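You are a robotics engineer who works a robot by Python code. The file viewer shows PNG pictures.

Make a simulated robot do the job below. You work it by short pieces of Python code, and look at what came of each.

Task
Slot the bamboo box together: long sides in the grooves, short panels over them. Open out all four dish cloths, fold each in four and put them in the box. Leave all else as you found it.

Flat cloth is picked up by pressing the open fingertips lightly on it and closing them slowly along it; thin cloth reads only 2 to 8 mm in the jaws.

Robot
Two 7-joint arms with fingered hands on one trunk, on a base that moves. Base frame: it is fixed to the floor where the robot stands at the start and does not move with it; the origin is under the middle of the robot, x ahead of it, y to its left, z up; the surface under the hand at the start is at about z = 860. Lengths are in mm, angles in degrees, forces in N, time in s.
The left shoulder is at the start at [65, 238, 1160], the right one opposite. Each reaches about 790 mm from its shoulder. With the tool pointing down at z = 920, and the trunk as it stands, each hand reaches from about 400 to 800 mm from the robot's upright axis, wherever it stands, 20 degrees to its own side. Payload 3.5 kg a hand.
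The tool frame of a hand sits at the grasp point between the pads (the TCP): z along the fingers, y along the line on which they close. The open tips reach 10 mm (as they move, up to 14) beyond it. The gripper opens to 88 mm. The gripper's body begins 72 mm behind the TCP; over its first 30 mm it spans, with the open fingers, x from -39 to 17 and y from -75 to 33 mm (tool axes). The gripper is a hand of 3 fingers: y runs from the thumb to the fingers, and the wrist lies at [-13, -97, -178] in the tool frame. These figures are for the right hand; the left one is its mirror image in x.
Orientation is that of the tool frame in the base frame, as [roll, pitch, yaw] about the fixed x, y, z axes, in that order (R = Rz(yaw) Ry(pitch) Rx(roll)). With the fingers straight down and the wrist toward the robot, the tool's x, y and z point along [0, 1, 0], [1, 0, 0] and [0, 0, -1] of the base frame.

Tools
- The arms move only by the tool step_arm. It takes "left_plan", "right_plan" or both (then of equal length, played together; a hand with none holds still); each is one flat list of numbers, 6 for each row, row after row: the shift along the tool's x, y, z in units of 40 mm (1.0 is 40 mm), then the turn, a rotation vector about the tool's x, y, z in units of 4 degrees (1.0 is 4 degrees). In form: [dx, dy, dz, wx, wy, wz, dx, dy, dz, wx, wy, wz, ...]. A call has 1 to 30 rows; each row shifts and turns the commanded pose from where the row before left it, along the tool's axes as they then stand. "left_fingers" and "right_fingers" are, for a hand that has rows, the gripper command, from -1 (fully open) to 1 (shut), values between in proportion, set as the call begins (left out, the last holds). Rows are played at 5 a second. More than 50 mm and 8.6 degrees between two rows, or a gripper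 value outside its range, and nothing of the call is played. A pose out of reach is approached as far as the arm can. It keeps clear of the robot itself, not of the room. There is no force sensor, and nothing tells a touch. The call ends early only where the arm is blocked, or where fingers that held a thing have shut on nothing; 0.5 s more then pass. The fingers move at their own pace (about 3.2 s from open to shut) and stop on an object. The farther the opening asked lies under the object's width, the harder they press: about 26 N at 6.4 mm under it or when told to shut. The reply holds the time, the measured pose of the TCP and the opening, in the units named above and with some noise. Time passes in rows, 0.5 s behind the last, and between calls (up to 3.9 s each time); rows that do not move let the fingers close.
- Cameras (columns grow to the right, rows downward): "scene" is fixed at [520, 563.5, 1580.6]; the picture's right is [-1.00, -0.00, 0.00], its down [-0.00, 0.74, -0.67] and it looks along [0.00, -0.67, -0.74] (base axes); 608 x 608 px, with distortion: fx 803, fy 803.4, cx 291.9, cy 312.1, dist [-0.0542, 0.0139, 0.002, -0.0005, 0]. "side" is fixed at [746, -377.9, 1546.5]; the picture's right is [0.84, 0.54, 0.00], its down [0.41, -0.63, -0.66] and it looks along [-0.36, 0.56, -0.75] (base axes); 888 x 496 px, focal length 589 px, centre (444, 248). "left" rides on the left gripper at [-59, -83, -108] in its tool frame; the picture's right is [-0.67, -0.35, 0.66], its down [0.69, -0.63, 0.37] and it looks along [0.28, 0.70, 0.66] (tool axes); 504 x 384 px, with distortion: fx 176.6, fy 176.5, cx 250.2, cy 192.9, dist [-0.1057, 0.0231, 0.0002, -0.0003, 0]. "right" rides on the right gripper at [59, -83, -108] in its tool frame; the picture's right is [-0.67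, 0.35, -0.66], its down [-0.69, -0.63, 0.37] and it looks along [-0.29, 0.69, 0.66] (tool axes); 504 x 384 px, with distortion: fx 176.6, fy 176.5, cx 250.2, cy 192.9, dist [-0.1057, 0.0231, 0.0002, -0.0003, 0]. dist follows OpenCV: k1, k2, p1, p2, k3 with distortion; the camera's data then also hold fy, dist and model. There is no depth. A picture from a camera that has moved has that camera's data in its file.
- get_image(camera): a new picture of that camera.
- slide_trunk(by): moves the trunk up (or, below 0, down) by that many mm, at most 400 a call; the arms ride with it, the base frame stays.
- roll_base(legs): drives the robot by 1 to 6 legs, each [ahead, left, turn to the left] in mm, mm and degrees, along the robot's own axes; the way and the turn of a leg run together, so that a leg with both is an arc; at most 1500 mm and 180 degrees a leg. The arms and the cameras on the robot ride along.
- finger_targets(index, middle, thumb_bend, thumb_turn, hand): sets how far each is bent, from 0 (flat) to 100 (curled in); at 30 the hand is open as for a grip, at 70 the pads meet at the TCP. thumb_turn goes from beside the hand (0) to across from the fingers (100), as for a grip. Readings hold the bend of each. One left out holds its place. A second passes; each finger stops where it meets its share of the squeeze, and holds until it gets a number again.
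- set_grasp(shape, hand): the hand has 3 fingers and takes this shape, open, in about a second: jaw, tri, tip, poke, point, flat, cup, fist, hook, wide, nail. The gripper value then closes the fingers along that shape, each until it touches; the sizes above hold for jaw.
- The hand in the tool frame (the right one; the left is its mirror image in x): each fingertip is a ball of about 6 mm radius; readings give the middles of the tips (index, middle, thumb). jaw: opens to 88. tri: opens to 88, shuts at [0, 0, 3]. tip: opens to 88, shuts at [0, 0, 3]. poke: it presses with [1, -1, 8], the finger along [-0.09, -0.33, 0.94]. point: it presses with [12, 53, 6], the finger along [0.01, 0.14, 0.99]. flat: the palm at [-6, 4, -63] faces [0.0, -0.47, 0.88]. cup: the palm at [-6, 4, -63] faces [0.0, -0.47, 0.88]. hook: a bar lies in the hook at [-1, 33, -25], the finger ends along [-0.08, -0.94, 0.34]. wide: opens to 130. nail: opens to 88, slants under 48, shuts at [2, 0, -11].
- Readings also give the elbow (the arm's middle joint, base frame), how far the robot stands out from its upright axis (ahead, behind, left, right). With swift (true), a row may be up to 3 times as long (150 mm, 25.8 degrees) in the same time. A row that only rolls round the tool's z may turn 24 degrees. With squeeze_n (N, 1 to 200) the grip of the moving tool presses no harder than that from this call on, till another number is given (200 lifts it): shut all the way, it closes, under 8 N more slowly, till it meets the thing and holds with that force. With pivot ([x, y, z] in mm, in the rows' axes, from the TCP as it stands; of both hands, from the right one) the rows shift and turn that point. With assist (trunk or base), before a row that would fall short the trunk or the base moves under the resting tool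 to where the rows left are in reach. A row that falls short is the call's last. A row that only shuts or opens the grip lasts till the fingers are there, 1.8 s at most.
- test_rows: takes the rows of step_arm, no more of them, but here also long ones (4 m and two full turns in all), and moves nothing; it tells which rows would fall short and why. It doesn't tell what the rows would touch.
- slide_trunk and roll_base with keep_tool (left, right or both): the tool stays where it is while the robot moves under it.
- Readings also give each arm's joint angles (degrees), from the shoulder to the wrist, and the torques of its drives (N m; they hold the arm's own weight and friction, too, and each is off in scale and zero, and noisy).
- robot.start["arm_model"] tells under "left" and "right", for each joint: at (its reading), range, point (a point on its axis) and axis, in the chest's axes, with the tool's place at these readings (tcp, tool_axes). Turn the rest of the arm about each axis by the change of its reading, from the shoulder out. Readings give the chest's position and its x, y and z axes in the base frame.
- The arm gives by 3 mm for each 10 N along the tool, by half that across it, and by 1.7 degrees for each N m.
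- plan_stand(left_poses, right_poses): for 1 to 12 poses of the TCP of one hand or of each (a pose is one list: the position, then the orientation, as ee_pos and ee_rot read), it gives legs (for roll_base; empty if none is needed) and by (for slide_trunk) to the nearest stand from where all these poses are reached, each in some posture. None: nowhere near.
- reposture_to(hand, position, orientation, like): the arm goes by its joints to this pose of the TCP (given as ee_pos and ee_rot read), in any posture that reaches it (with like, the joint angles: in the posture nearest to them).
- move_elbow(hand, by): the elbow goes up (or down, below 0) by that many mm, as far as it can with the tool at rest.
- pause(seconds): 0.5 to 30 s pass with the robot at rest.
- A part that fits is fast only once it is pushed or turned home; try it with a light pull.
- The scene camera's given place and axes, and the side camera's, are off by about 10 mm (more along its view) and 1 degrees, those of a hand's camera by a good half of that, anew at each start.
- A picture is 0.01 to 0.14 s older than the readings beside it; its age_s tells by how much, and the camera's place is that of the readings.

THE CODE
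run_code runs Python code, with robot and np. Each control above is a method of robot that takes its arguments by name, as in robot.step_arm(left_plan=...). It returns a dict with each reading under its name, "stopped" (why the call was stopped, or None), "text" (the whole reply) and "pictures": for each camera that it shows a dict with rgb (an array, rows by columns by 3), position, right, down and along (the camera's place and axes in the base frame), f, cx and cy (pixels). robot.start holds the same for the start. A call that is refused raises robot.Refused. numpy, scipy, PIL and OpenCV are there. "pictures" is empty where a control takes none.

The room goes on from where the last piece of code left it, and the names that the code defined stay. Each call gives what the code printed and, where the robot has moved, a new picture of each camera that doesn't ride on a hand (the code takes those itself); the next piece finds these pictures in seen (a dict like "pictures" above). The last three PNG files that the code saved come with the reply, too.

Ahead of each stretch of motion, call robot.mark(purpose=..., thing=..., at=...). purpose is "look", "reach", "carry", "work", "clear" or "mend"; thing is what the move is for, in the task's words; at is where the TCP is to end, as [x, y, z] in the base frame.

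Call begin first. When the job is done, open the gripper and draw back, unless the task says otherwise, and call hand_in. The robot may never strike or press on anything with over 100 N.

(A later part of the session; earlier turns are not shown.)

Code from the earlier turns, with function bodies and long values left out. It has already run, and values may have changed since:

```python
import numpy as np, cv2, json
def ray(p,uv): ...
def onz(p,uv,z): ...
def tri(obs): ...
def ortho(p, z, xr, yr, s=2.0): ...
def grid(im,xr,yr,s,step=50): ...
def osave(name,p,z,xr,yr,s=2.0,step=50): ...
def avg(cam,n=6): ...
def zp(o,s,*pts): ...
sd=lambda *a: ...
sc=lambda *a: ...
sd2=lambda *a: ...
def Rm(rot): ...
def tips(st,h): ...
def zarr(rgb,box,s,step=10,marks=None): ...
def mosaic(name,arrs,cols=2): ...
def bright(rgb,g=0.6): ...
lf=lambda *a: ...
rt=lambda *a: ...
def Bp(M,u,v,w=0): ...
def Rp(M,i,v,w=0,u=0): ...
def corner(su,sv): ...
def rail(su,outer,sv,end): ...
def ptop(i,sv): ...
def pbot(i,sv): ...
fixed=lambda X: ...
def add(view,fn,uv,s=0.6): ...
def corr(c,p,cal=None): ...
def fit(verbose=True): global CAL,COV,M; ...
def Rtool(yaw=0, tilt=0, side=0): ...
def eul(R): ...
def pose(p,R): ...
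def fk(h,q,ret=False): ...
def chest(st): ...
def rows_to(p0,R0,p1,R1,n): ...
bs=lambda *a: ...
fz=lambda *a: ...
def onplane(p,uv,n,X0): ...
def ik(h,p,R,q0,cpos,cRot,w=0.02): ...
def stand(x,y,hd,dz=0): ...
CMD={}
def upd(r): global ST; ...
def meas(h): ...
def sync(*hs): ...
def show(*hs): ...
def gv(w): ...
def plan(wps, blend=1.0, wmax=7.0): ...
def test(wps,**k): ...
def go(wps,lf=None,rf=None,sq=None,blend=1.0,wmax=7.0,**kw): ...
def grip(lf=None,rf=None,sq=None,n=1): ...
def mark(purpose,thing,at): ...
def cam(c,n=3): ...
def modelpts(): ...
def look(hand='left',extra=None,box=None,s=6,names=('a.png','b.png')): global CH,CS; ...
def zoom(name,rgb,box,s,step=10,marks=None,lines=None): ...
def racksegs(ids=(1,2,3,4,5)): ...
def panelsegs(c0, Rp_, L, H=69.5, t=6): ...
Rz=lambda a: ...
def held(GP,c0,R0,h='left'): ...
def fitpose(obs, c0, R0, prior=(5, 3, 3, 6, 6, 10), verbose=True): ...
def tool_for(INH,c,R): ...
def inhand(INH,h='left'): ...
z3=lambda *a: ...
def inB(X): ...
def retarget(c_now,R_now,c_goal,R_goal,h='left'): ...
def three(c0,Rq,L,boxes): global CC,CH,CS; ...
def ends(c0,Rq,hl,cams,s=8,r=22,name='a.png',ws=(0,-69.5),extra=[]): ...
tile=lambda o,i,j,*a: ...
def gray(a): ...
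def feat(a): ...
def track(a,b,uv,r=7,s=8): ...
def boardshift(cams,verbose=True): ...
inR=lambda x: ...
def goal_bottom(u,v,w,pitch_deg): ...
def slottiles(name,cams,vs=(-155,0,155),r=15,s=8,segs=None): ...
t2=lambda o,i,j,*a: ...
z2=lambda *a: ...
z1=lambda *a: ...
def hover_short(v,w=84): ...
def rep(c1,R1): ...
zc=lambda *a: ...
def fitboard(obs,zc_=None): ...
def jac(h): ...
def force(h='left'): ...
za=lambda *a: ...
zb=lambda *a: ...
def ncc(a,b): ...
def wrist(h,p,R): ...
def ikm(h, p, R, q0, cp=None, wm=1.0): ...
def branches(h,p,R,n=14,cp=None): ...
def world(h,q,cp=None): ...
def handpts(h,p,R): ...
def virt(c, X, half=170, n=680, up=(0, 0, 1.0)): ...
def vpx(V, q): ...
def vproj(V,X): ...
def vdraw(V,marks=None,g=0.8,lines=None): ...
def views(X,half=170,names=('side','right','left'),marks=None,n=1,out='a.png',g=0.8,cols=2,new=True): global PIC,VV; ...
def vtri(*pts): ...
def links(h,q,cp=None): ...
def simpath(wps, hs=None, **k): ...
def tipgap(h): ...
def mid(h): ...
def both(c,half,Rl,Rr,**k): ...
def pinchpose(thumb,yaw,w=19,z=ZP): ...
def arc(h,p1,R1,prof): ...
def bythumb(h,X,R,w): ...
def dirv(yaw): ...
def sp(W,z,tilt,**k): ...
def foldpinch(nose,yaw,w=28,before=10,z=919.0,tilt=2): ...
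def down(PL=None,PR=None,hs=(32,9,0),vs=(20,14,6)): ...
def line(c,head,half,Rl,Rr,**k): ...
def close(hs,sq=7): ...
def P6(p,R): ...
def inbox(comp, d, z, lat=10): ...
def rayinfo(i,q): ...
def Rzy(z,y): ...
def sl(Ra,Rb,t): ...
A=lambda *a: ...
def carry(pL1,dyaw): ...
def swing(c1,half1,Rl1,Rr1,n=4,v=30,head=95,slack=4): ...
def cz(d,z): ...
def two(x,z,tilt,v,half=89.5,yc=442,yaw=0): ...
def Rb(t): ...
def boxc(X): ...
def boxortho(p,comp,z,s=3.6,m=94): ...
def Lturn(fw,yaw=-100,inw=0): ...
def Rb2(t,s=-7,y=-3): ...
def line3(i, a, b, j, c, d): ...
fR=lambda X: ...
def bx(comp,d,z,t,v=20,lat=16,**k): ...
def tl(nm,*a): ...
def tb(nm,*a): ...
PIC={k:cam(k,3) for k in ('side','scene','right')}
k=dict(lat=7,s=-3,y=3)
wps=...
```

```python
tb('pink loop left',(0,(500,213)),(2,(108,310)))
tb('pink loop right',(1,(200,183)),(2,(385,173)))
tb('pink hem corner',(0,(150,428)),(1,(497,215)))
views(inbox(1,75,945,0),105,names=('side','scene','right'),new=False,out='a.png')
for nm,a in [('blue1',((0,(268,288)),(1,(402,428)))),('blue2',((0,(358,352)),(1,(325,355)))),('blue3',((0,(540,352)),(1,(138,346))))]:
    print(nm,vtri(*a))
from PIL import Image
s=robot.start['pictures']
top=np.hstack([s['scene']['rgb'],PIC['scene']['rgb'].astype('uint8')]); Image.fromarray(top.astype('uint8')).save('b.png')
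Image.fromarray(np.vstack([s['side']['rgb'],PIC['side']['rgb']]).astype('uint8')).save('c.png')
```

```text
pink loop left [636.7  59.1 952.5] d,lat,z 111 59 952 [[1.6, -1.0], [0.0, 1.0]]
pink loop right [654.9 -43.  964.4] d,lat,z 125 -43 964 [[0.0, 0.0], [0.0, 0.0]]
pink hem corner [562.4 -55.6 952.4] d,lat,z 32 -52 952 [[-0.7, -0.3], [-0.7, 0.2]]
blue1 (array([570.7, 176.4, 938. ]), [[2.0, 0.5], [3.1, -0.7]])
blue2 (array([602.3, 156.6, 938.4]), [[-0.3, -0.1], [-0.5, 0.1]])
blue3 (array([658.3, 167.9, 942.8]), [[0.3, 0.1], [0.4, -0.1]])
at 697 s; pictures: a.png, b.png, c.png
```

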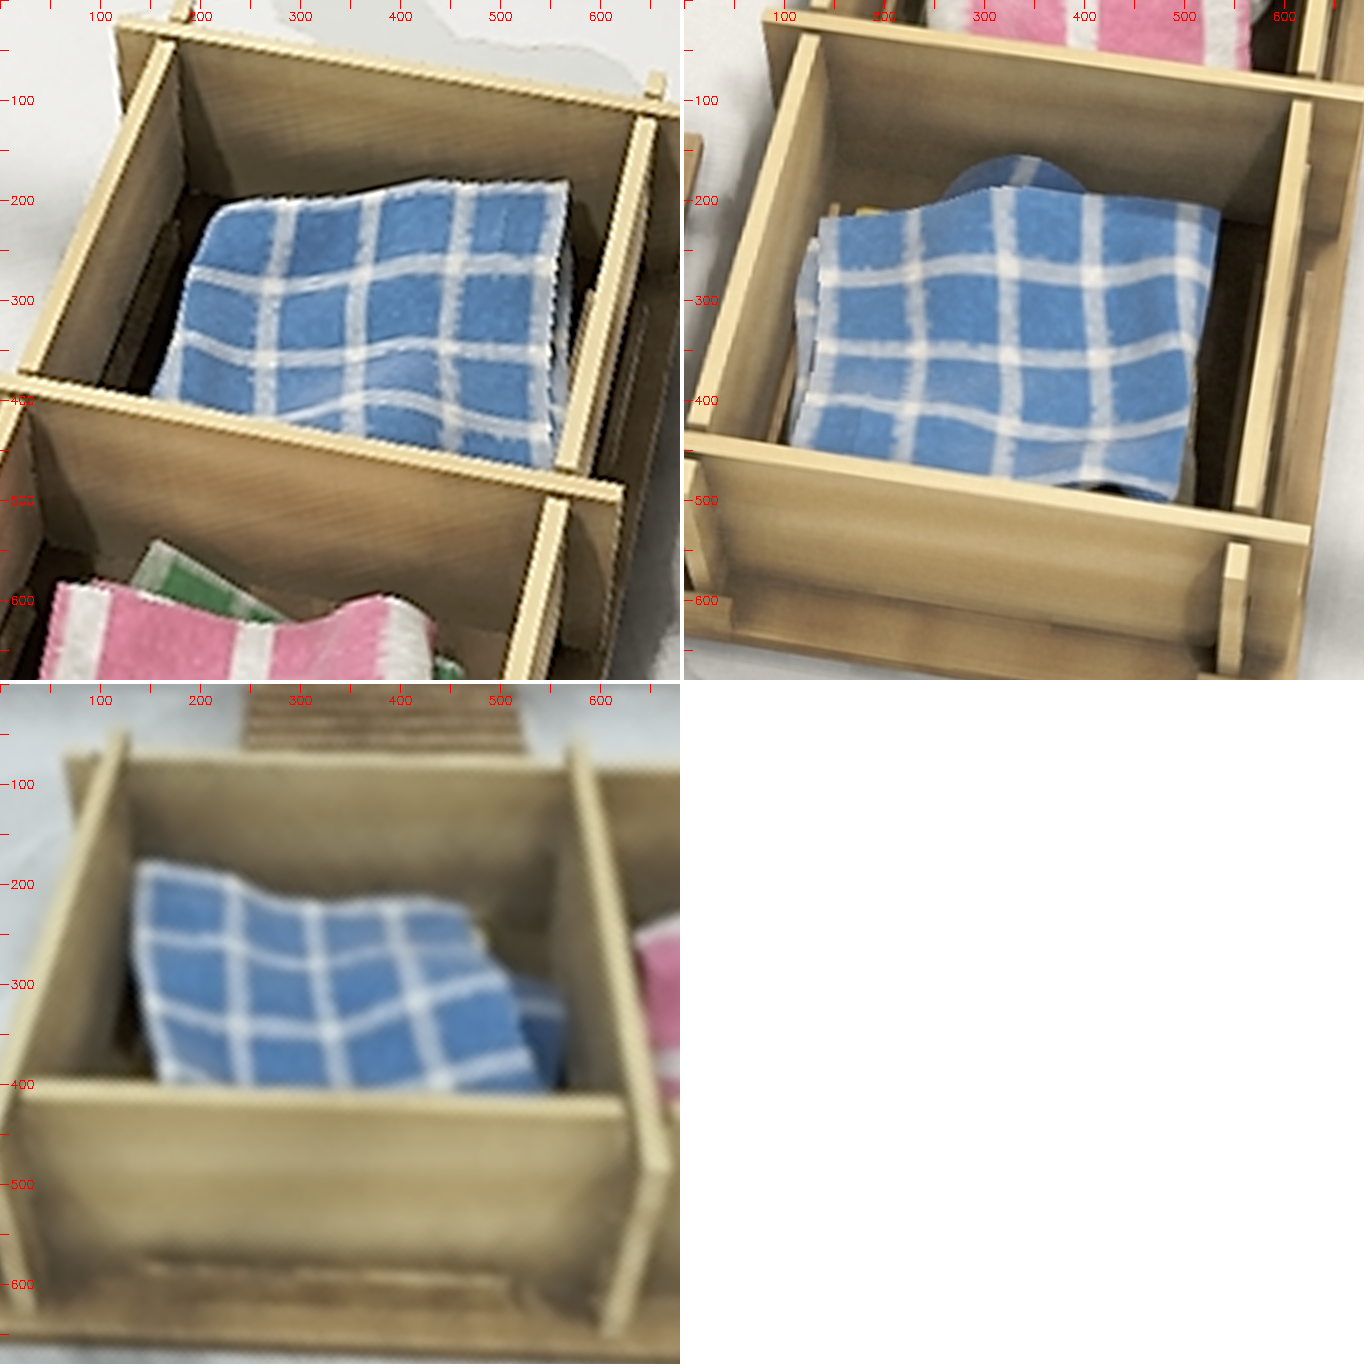

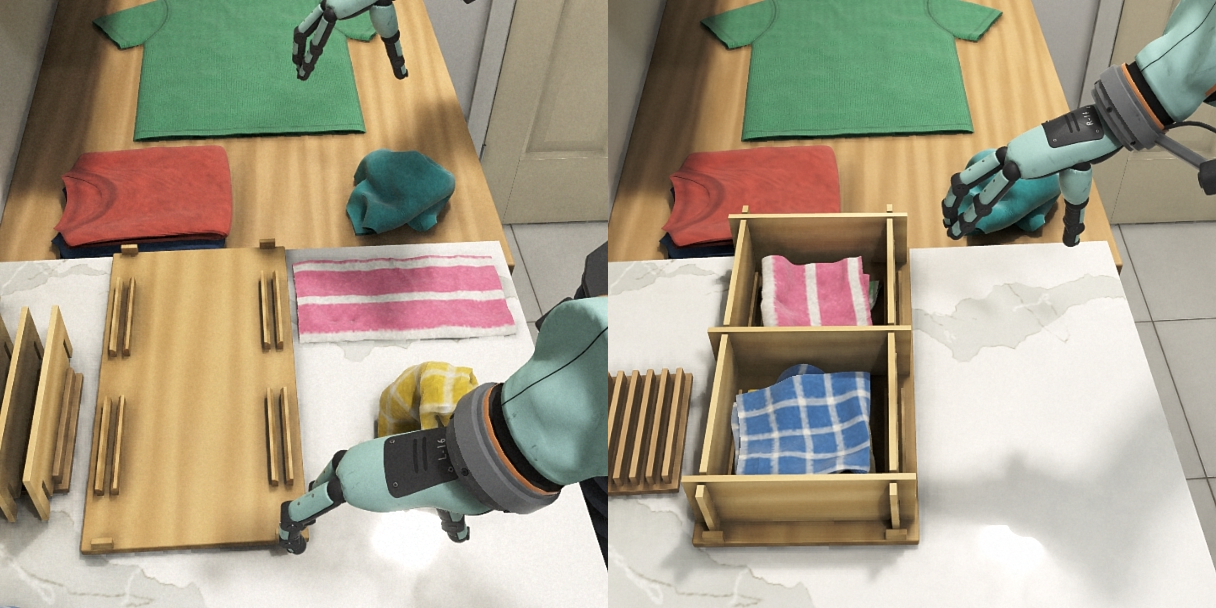

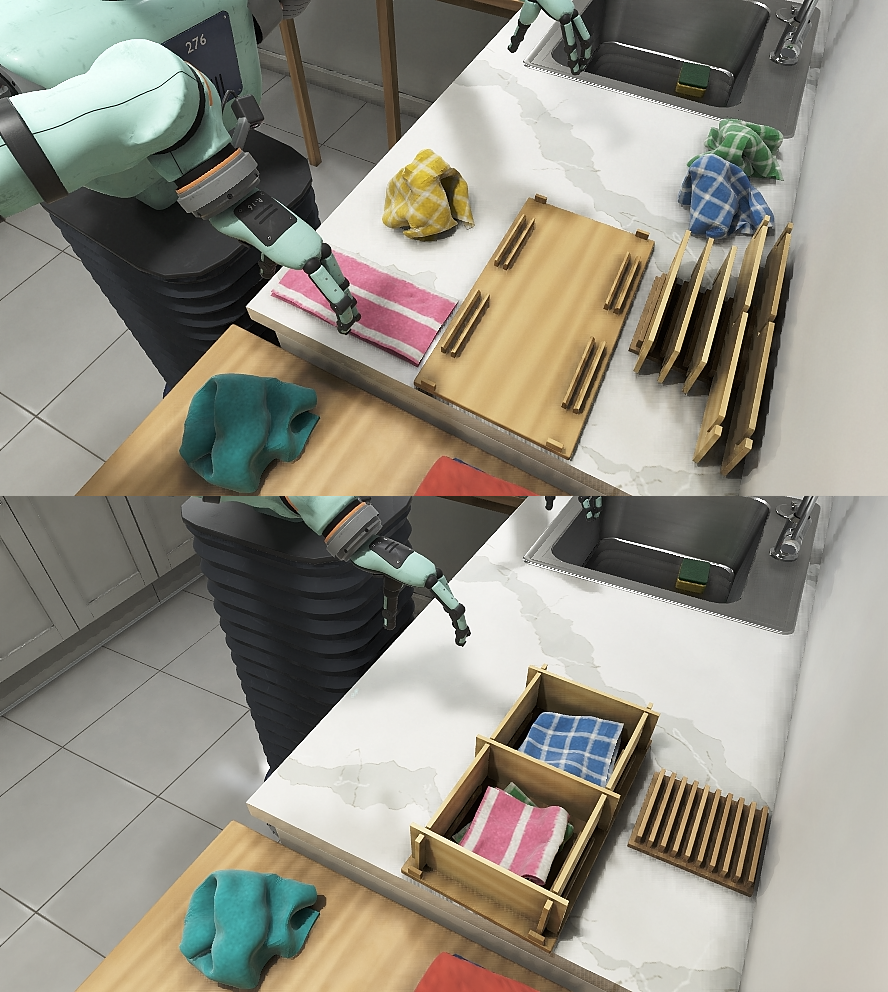

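Request:
hand_in()

```text
Handed in.
```

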